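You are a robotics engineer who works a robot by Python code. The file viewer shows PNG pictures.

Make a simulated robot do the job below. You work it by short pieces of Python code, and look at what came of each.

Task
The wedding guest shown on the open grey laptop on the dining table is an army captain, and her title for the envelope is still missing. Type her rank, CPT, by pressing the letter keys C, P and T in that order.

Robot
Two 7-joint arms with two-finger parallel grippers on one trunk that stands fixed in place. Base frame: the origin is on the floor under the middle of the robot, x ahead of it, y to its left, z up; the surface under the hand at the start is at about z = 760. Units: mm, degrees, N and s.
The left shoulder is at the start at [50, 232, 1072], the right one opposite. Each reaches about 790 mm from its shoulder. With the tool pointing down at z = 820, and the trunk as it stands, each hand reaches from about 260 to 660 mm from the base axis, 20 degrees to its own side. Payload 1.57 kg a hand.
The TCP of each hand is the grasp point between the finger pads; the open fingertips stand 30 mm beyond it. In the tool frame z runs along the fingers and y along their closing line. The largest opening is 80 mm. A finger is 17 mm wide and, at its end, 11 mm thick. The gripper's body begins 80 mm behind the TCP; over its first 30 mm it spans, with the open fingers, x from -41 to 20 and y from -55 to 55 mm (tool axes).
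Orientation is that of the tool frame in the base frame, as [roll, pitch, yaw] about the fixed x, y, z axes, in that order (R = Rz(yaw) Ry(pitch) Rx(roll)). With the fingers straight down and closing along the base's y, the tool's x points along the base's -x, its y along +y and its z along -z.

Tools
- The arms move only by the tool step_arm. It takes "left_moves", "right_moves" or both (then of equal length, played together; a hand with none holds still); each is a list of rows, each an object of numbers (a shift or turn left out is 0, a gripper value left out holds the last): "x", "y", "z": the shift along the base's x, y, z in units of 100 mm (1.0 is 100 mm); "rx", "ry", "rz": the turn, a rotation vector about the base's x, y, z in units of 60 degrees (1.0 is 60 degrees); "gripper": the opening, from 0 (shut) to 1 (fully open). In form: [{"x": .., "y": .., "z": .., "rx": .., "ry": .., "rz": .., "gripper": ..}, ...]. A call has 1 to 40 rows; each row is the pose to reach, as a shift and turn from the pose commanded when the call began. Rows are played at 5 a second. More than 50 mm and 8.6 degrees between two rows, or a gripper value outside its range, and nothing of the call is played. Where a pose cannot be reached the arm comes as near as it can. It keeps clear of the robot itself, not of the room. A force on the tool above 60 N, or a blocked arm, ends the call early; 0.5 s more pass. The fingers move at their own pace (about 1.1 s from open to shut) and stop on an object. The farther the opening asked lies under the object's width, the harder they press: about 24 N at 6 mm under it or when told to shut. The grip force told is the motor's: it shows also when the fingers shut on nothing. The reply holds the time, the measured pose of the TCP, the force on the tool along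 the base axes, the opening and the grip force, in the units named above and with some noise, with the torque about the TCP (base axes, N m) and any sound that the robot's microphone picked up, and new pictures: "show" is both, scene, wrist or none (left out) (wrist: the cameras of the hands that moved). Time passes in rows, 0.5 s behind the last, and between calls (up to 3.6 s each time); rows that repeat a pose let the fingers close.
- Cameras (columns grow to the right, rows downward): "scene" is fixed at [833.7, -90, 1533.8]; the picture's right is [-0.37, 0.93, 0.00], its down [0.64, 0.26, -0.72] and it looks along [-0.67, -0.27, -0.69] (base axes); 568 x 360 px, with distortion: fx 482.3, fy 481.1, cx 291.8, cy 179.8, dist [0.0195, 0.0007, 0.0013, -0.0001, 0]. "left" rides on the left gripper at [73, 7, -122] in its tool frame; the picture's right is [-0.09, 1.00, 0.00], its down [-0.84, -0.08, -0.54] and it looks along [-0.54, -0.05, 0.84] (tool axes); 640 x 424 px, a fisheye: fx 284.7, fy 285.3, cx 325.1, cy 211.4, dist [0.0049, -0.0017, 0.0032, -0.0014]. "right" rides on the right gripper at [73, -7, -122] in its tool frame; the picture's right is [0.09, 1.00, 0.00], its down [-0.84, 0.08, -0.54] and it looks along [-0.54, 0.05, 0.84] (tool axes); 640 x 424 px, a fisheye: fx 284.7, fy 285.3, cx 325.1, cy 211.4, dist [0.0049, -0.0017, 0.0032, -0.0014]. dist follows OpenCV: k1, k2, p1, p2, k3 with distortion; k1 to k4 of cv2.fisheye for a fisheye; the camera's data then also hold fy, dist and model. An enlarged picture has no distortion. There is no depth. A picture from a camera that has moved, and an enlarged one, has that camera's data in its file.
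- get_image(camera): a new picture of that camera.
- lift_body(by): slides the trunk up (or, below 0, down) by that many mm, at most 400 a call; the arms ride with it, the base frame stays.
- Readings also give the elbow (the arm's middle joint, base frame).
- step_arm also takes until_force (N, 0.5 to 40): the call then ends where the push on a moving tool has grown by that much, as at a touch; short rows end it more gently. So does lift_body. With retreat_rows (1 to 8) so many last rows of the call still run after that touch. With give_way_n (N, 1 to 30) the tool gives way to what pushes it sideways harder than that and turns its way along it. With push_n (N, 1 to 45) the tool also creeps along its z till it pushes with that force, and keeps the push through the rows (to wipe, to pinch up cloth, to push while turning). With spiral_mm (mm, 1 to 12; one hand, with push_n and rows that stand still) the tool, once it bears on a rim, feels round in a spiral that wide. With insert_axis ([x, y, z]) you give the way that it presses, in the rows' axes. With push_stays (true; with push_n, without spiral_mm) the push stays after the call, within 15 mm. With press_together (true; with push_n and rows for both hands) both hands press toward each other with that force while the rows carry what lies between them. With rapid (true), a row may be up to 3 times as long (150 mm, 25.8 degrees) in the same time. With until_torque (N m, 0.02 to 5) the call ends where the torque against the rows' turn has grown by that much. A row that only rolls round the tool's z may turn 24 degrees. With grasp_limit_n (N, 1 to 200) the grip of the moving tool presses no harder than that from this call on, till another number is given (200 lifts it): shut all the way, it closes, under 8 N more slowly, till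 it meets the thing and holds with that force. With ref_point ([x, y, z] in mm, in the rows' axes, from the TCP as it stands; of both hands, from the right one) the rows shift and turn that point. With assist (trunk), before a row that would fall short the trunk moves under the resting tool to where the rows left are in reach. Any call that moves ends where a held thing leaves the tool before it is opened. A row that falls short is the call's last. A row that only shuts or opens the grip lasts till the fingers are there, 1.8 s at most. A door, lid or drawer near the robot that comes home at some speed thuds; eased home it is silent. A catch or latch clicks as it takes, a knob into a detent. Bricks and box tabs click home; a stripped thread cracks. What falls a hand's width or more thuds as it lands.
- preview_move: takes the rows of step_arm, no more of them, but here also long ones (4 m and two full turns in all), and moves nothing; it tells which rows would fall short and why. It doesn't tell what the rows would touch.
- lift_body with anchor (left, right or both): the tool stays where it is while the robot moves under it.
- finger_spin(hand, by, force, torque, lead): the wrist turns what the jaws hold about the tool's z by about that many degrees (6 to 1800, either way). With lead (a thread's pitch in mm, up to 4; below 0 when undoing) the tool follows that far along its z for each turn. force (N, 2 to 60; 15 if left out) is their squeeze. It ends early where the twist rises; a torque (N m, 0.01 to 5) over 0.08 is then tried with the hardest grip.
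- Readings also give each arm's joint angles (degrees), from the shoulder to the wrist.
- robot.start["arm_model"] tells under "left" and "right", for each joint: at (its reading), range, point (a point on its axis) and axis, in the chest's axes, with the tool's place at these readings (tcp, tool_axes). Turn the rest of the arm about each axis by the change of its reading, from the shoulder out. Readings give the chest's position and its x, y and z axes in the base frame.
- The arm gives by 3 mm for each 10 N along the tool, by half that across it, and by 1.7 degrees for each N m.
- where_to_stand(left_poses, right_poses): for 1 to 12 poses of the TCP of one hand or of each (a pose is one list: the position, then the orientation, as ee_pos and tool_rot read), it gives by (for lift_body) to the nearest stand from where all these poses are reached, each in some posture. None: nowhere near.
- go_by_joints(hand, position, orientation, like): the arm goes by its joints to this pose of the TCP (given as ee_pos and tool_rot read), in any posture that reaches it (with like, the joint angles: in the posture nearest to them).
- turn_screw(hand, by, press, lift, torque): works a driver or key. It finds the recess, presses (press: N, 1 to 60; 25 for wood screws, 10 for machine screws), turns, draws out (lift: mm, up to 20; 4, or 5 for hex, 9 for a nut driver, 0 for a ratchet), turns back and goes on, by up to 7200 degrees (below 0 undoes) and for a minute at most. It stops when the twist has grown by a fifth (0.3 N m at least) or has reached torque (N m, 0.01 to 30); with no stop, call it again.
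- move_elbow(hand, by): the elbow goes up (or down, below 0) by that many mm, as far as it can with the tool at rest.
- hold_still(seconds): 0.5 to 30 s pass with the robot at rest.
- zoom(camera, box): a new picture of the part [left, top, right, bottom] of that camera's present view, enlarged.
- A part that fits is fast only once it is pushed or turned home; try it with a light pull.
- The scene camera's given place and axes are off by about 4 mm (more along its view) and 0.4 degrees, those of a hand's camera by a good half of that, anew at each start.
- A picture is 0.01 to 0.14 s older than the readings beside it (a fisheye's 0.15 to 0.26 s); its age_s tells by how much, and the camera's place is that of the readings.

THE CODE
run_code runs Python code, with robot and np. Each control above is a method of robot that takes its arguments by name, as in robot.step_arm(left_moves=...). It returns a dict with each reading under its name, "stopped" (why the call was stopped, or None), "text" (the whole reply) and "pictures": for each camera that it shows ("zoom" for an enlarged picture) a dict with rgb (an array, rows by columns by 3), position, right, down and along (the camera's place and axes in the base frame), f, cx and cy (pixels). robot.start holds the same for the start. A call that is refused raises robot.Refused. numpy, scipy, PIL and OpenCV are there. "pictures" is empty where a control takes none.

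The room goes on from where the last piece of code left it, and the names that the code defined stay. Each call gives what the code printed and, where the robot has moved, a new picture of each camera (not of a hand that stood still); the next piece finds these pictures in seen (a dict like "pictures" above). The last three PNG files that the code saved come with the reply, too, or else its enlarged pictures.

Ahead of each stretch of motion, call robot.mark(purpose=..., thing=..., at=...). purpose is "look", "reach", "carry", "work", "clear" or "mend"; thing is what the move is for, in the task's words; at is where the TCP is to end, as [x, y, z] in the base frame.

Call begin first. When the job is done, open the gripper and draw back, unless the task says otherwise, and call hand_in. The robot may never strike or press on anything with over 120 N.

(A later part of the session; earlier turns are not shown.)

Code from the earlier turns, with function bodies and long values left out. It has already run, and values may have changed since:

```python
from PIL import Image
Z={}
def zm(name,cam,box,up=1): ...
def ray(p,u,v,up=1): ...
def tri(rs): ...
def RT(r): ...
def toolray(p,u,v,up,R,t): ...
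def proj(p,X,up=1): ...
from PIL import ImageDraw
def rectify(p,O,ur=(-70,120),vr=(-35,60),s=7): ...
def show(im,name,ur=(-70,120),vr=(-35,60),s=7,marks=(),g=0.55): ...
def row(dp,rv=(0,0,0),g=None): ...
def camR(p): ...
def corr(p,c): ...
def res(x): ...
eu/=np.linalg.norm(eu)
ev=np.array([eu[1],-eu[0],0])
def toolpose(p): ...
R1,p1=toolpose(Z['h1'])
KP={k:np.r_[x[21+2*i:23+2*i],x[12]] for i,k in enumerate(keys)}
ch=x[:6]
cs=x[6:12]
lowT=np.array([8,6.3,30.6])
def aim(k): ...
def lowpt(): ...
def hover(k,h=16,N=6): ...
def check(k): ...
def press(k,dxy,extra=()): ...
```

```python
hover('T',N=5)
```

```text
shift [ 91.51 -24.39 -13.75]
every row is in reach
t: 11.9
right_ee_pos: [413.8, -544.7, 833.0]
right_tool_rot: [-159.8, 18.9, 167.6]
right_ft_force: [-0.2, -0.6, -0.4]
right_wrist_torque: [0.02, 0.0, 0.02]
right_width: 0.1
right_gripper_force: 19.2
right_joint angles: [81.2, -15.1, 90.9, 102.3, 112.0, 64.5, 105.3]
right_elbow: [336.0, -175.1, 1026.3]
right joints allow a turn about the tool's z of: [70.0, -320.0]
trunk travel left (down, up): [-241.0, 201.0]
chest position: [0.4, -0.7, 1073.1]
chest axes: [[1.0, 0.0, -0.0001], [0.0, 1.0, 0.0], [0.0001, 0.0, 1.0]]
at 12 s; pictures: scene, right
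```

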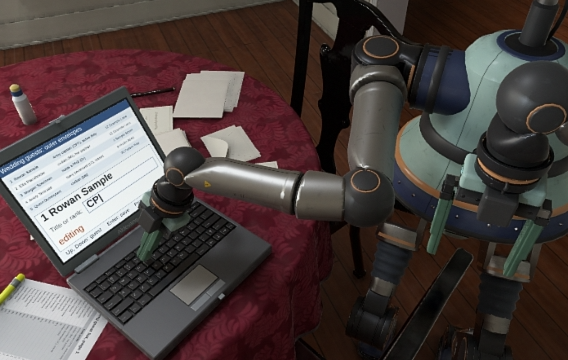

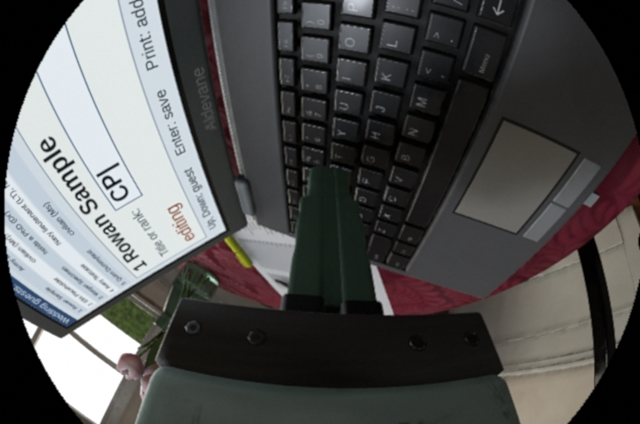

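```python
check('T')
```

```text
h3 1701.2 223.2 677.7 (640, 640, 3)
[ 416.41 -548.66  802.76] [ -0.78  -1.69 -17.65]
at 12 s; pictures: h3.png
```

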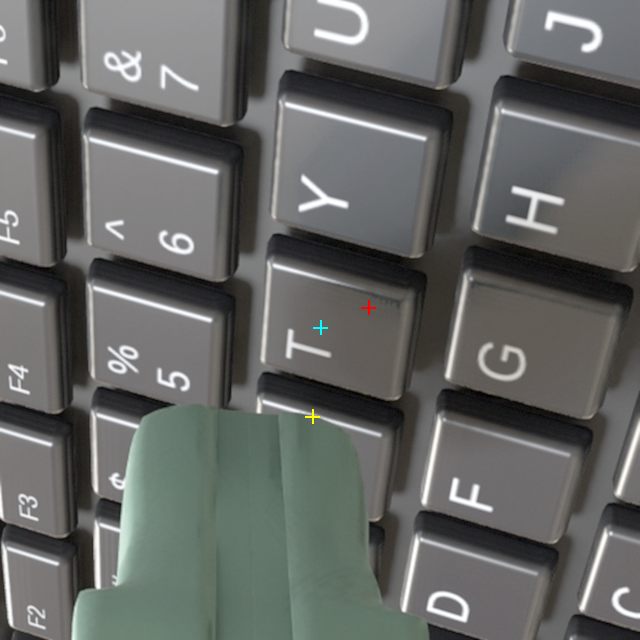

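```python
p=Z['h3'];R,t=toolpose(p);print(p['age_s'],t)
o,d=ray(corr(p,ch),307,346);Tl=o+d*(KP['T'][2]-o[2])/d[2];print('T seen',Tl,Tl-KP['T'])
low=t+R@lowT;print('shift',Tl+4.5*eu+3*ev-low)
ps=zm('s7','scene',[105,225,190,285],2);print(ps['age_s'])
I=Image.open('s7.png');dr=ImageDraw.Draw(I)
for X,c in [(t+R@np.array([-8.22,0,29.75]),'yellow'),(low,'red')]+[(KP[k],'cyan') for k in 'TGCE']:
    u,v=proj(corr(ps,cs),X,2)[0];dr.line([(u-7,v),(u+7,v)],fill=c,width=2);dr.line([(u,v-7),(u,v+7)],fill=c,width=2)
I.save('s7.png')
print(proj(corr(Z['s5'],cs),p1+R1@np.array([-8.22,0,29.75]),2),proj(corr(ps,cs),t+R@np.array([-8.22,0,29.75]),2))
```

```text
0.192 [ 415.12 -543.51  834.57]
T seen [ 421.58 -556.57  785.11] [ 2.48 -2.07  0.  ]
shift [  1.7   -3.76 -17.65]
s7 2869.7 1139.8 -268.3 (357, 568, 3)
0.109
[[482.83 375.34]] [[470.07 380.2 ]]
at 12 s; pictures: s7.png
```

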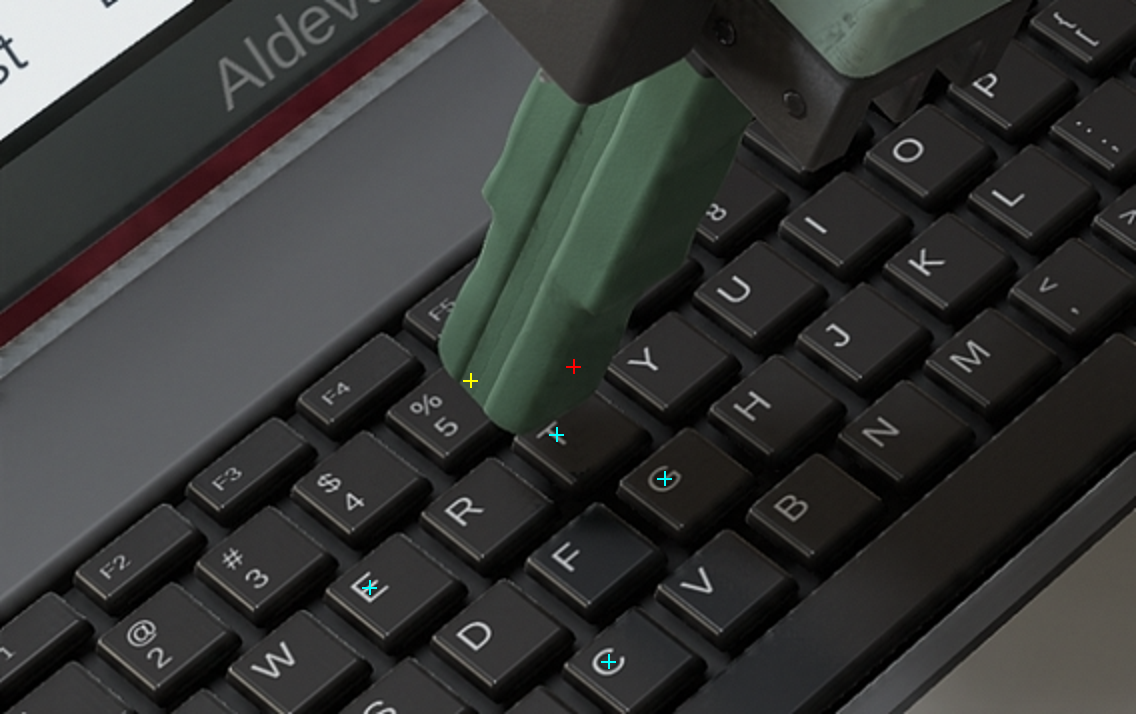

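```python
press('T',(1.0,-3.2))
zm('s6','scene',[0,100,200,290],2)
```

```text
t: 14.4
right_ee_pos: [414.5, -546.3, 847.1]
right_tool_rot: [-159.8, 18.9, 167.6]
right_ft_force: [0.2, -0.3, 0.1]
right_wrist_torque: [0.0, 0.01, -0.01]
right_width: 0.1
right_gripper_force: 18.9
right_joint angles: [82.7, -14.3, 89.7, 102.1, 110.3, 65.8, 105.2]
right_elbow: [338.8, -177.9, 1035.2]
right joints allow a turn about the tool's z of: [70.0, -320.0]
a touch in row 7; it went on from row 10
trunk travel left (down, up): [-241.0, 201.0]
chest position: [0.5, -0.8, 1073.0]
chest axes: [[1.0, 0.0, -0.0002], [0.0, 1.0, 0.0002], [0.0002, -0.0002, 1.0]]
heard: click
s6 906.5 545.2 150.2 (357, 568, 3)
at 14 s; pictures: scene, right, s6.png
```

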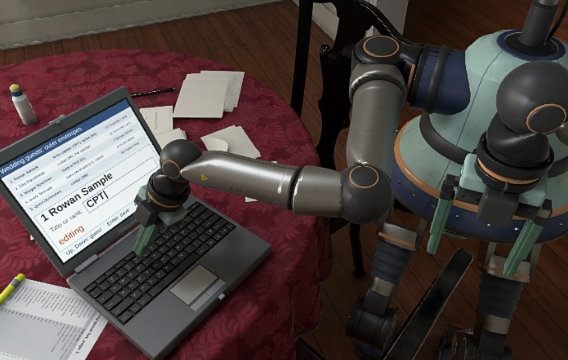

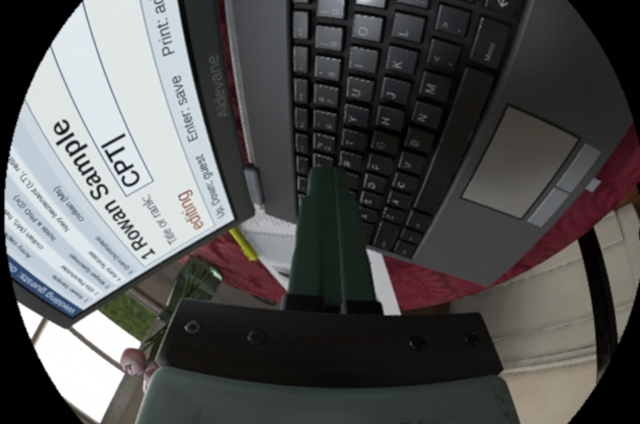

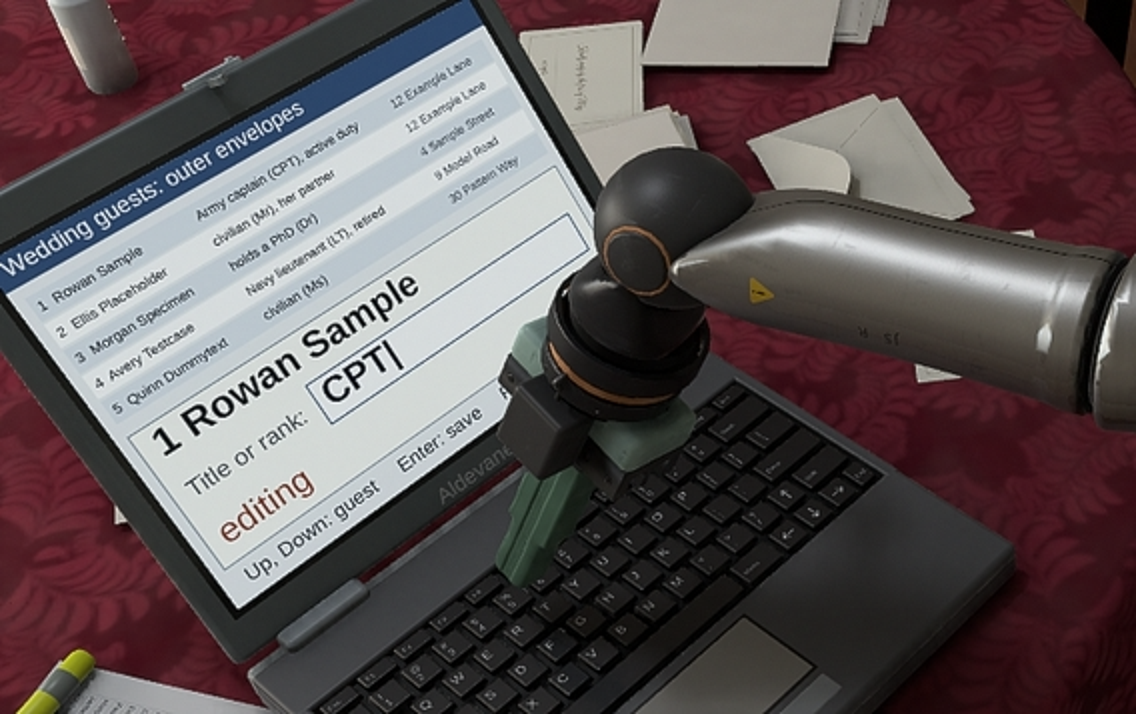

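```python
low,p=lowpt();d=np.array([-30,25,140.]);N=7;rows=[]
for i in range(1,N+1):
    t=i/N;s=t*t*(3-2*t);rows.append(row(d*s,g=min(1,max(0,(i-2)/4))))
pv=robot.preview_move(right_moves=rows)['text'];print(pv);assert 'every row' in pv
robot.mark(purpose='clear',thing='laptop',at=[float(v) for v in p+d])
r=robot.step_arm(right_moves=rows);print(r['text'])
zm('s6','scene',[0,80,280,350],2)
```

```text
every row is in reach
t: 16.1
left_ee_pos: [411.3, -20.7, 1076.5]
left_tool_rot: [179.9, 0.0, -179.9]
left_ft_force: [-0.2, -0.7, -0.1]
left_wrist_torque: [0.0, 0.03, -0.02]
left_width: 80.0
left_gripper_force: 0.1
left_joint angles: [113.1, 4.0, -78.9, 73.0, -70.7, 108.0, -105.5]
left_elbow: [320.4, 234.4, 1194.3]
right_ee_pos: [385.8, -521.3, 988.0]
right_tool_rot: [-160.0, 19.0, 167.3]
right_ft_force: [0.1, 1.0, -0.8]
right_wrist_torque: [-0.01, 0.0, -0.01]
right_width: 79.7
right_gripper_force: 0.1
right_joint angles: [96.6, -18.0, 76.6, 109.2, 93.2, 79.0, 103.2]
right_elbow: [332.1, -158.3, 1110.9]
right joints allow a turn about the tool's z of: [60.0, -280.0]
trunk travel left (down, up): [-241.0, 201.0]
chest position: [0.4, -0.6, 1073.1]
chest axes: [[1.0, 0.0, 0.0], [0.0, 1.0, -0.0001], [0.0, 0.0001, 1.0]]
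s6 638.2 383.9 132.3 (357, 568, 3)
at 16 s; pictures: scene, right, s6.png
```

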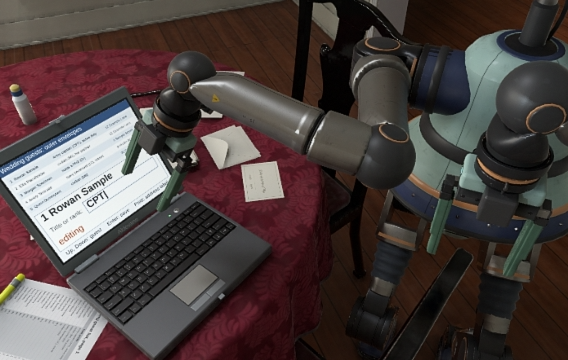

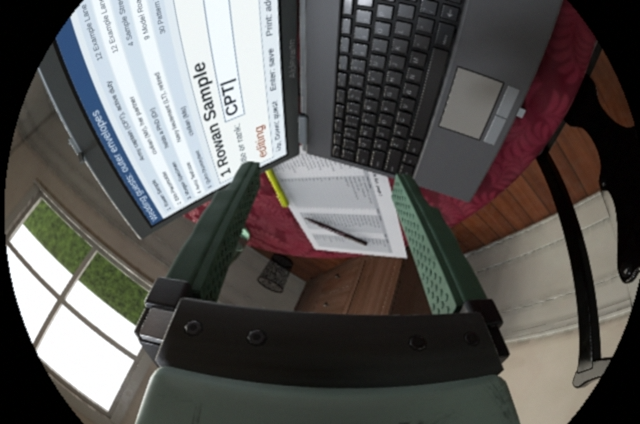

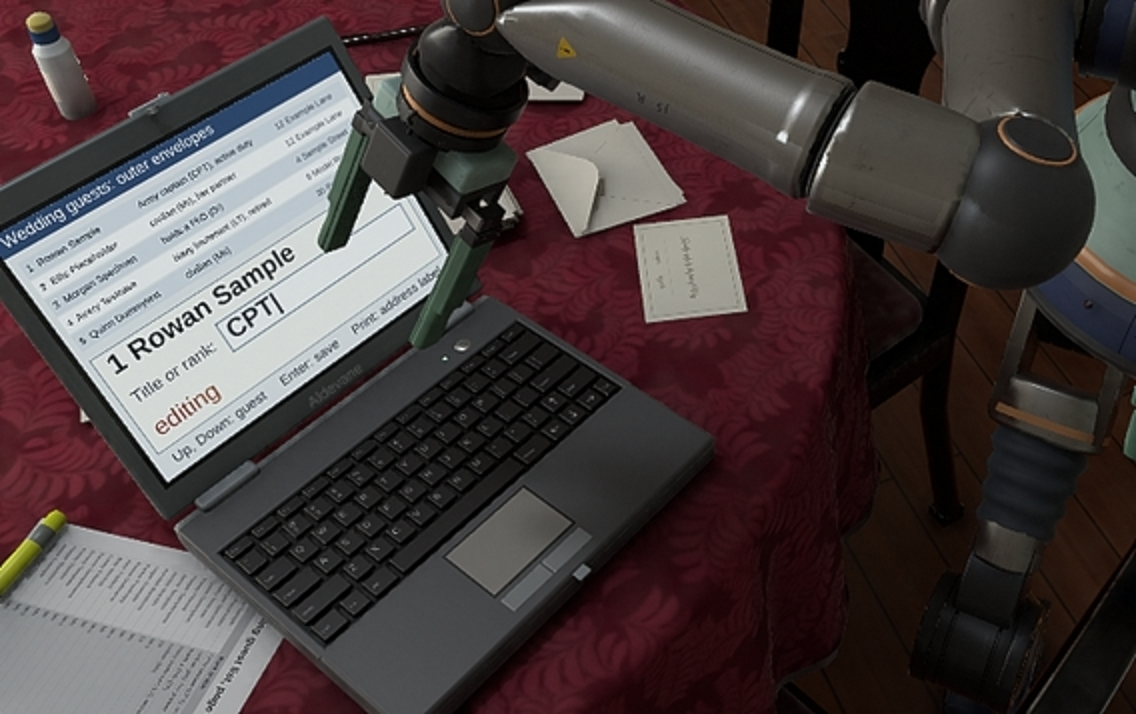

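Request:
hand_in()

```text
Handed in.
```

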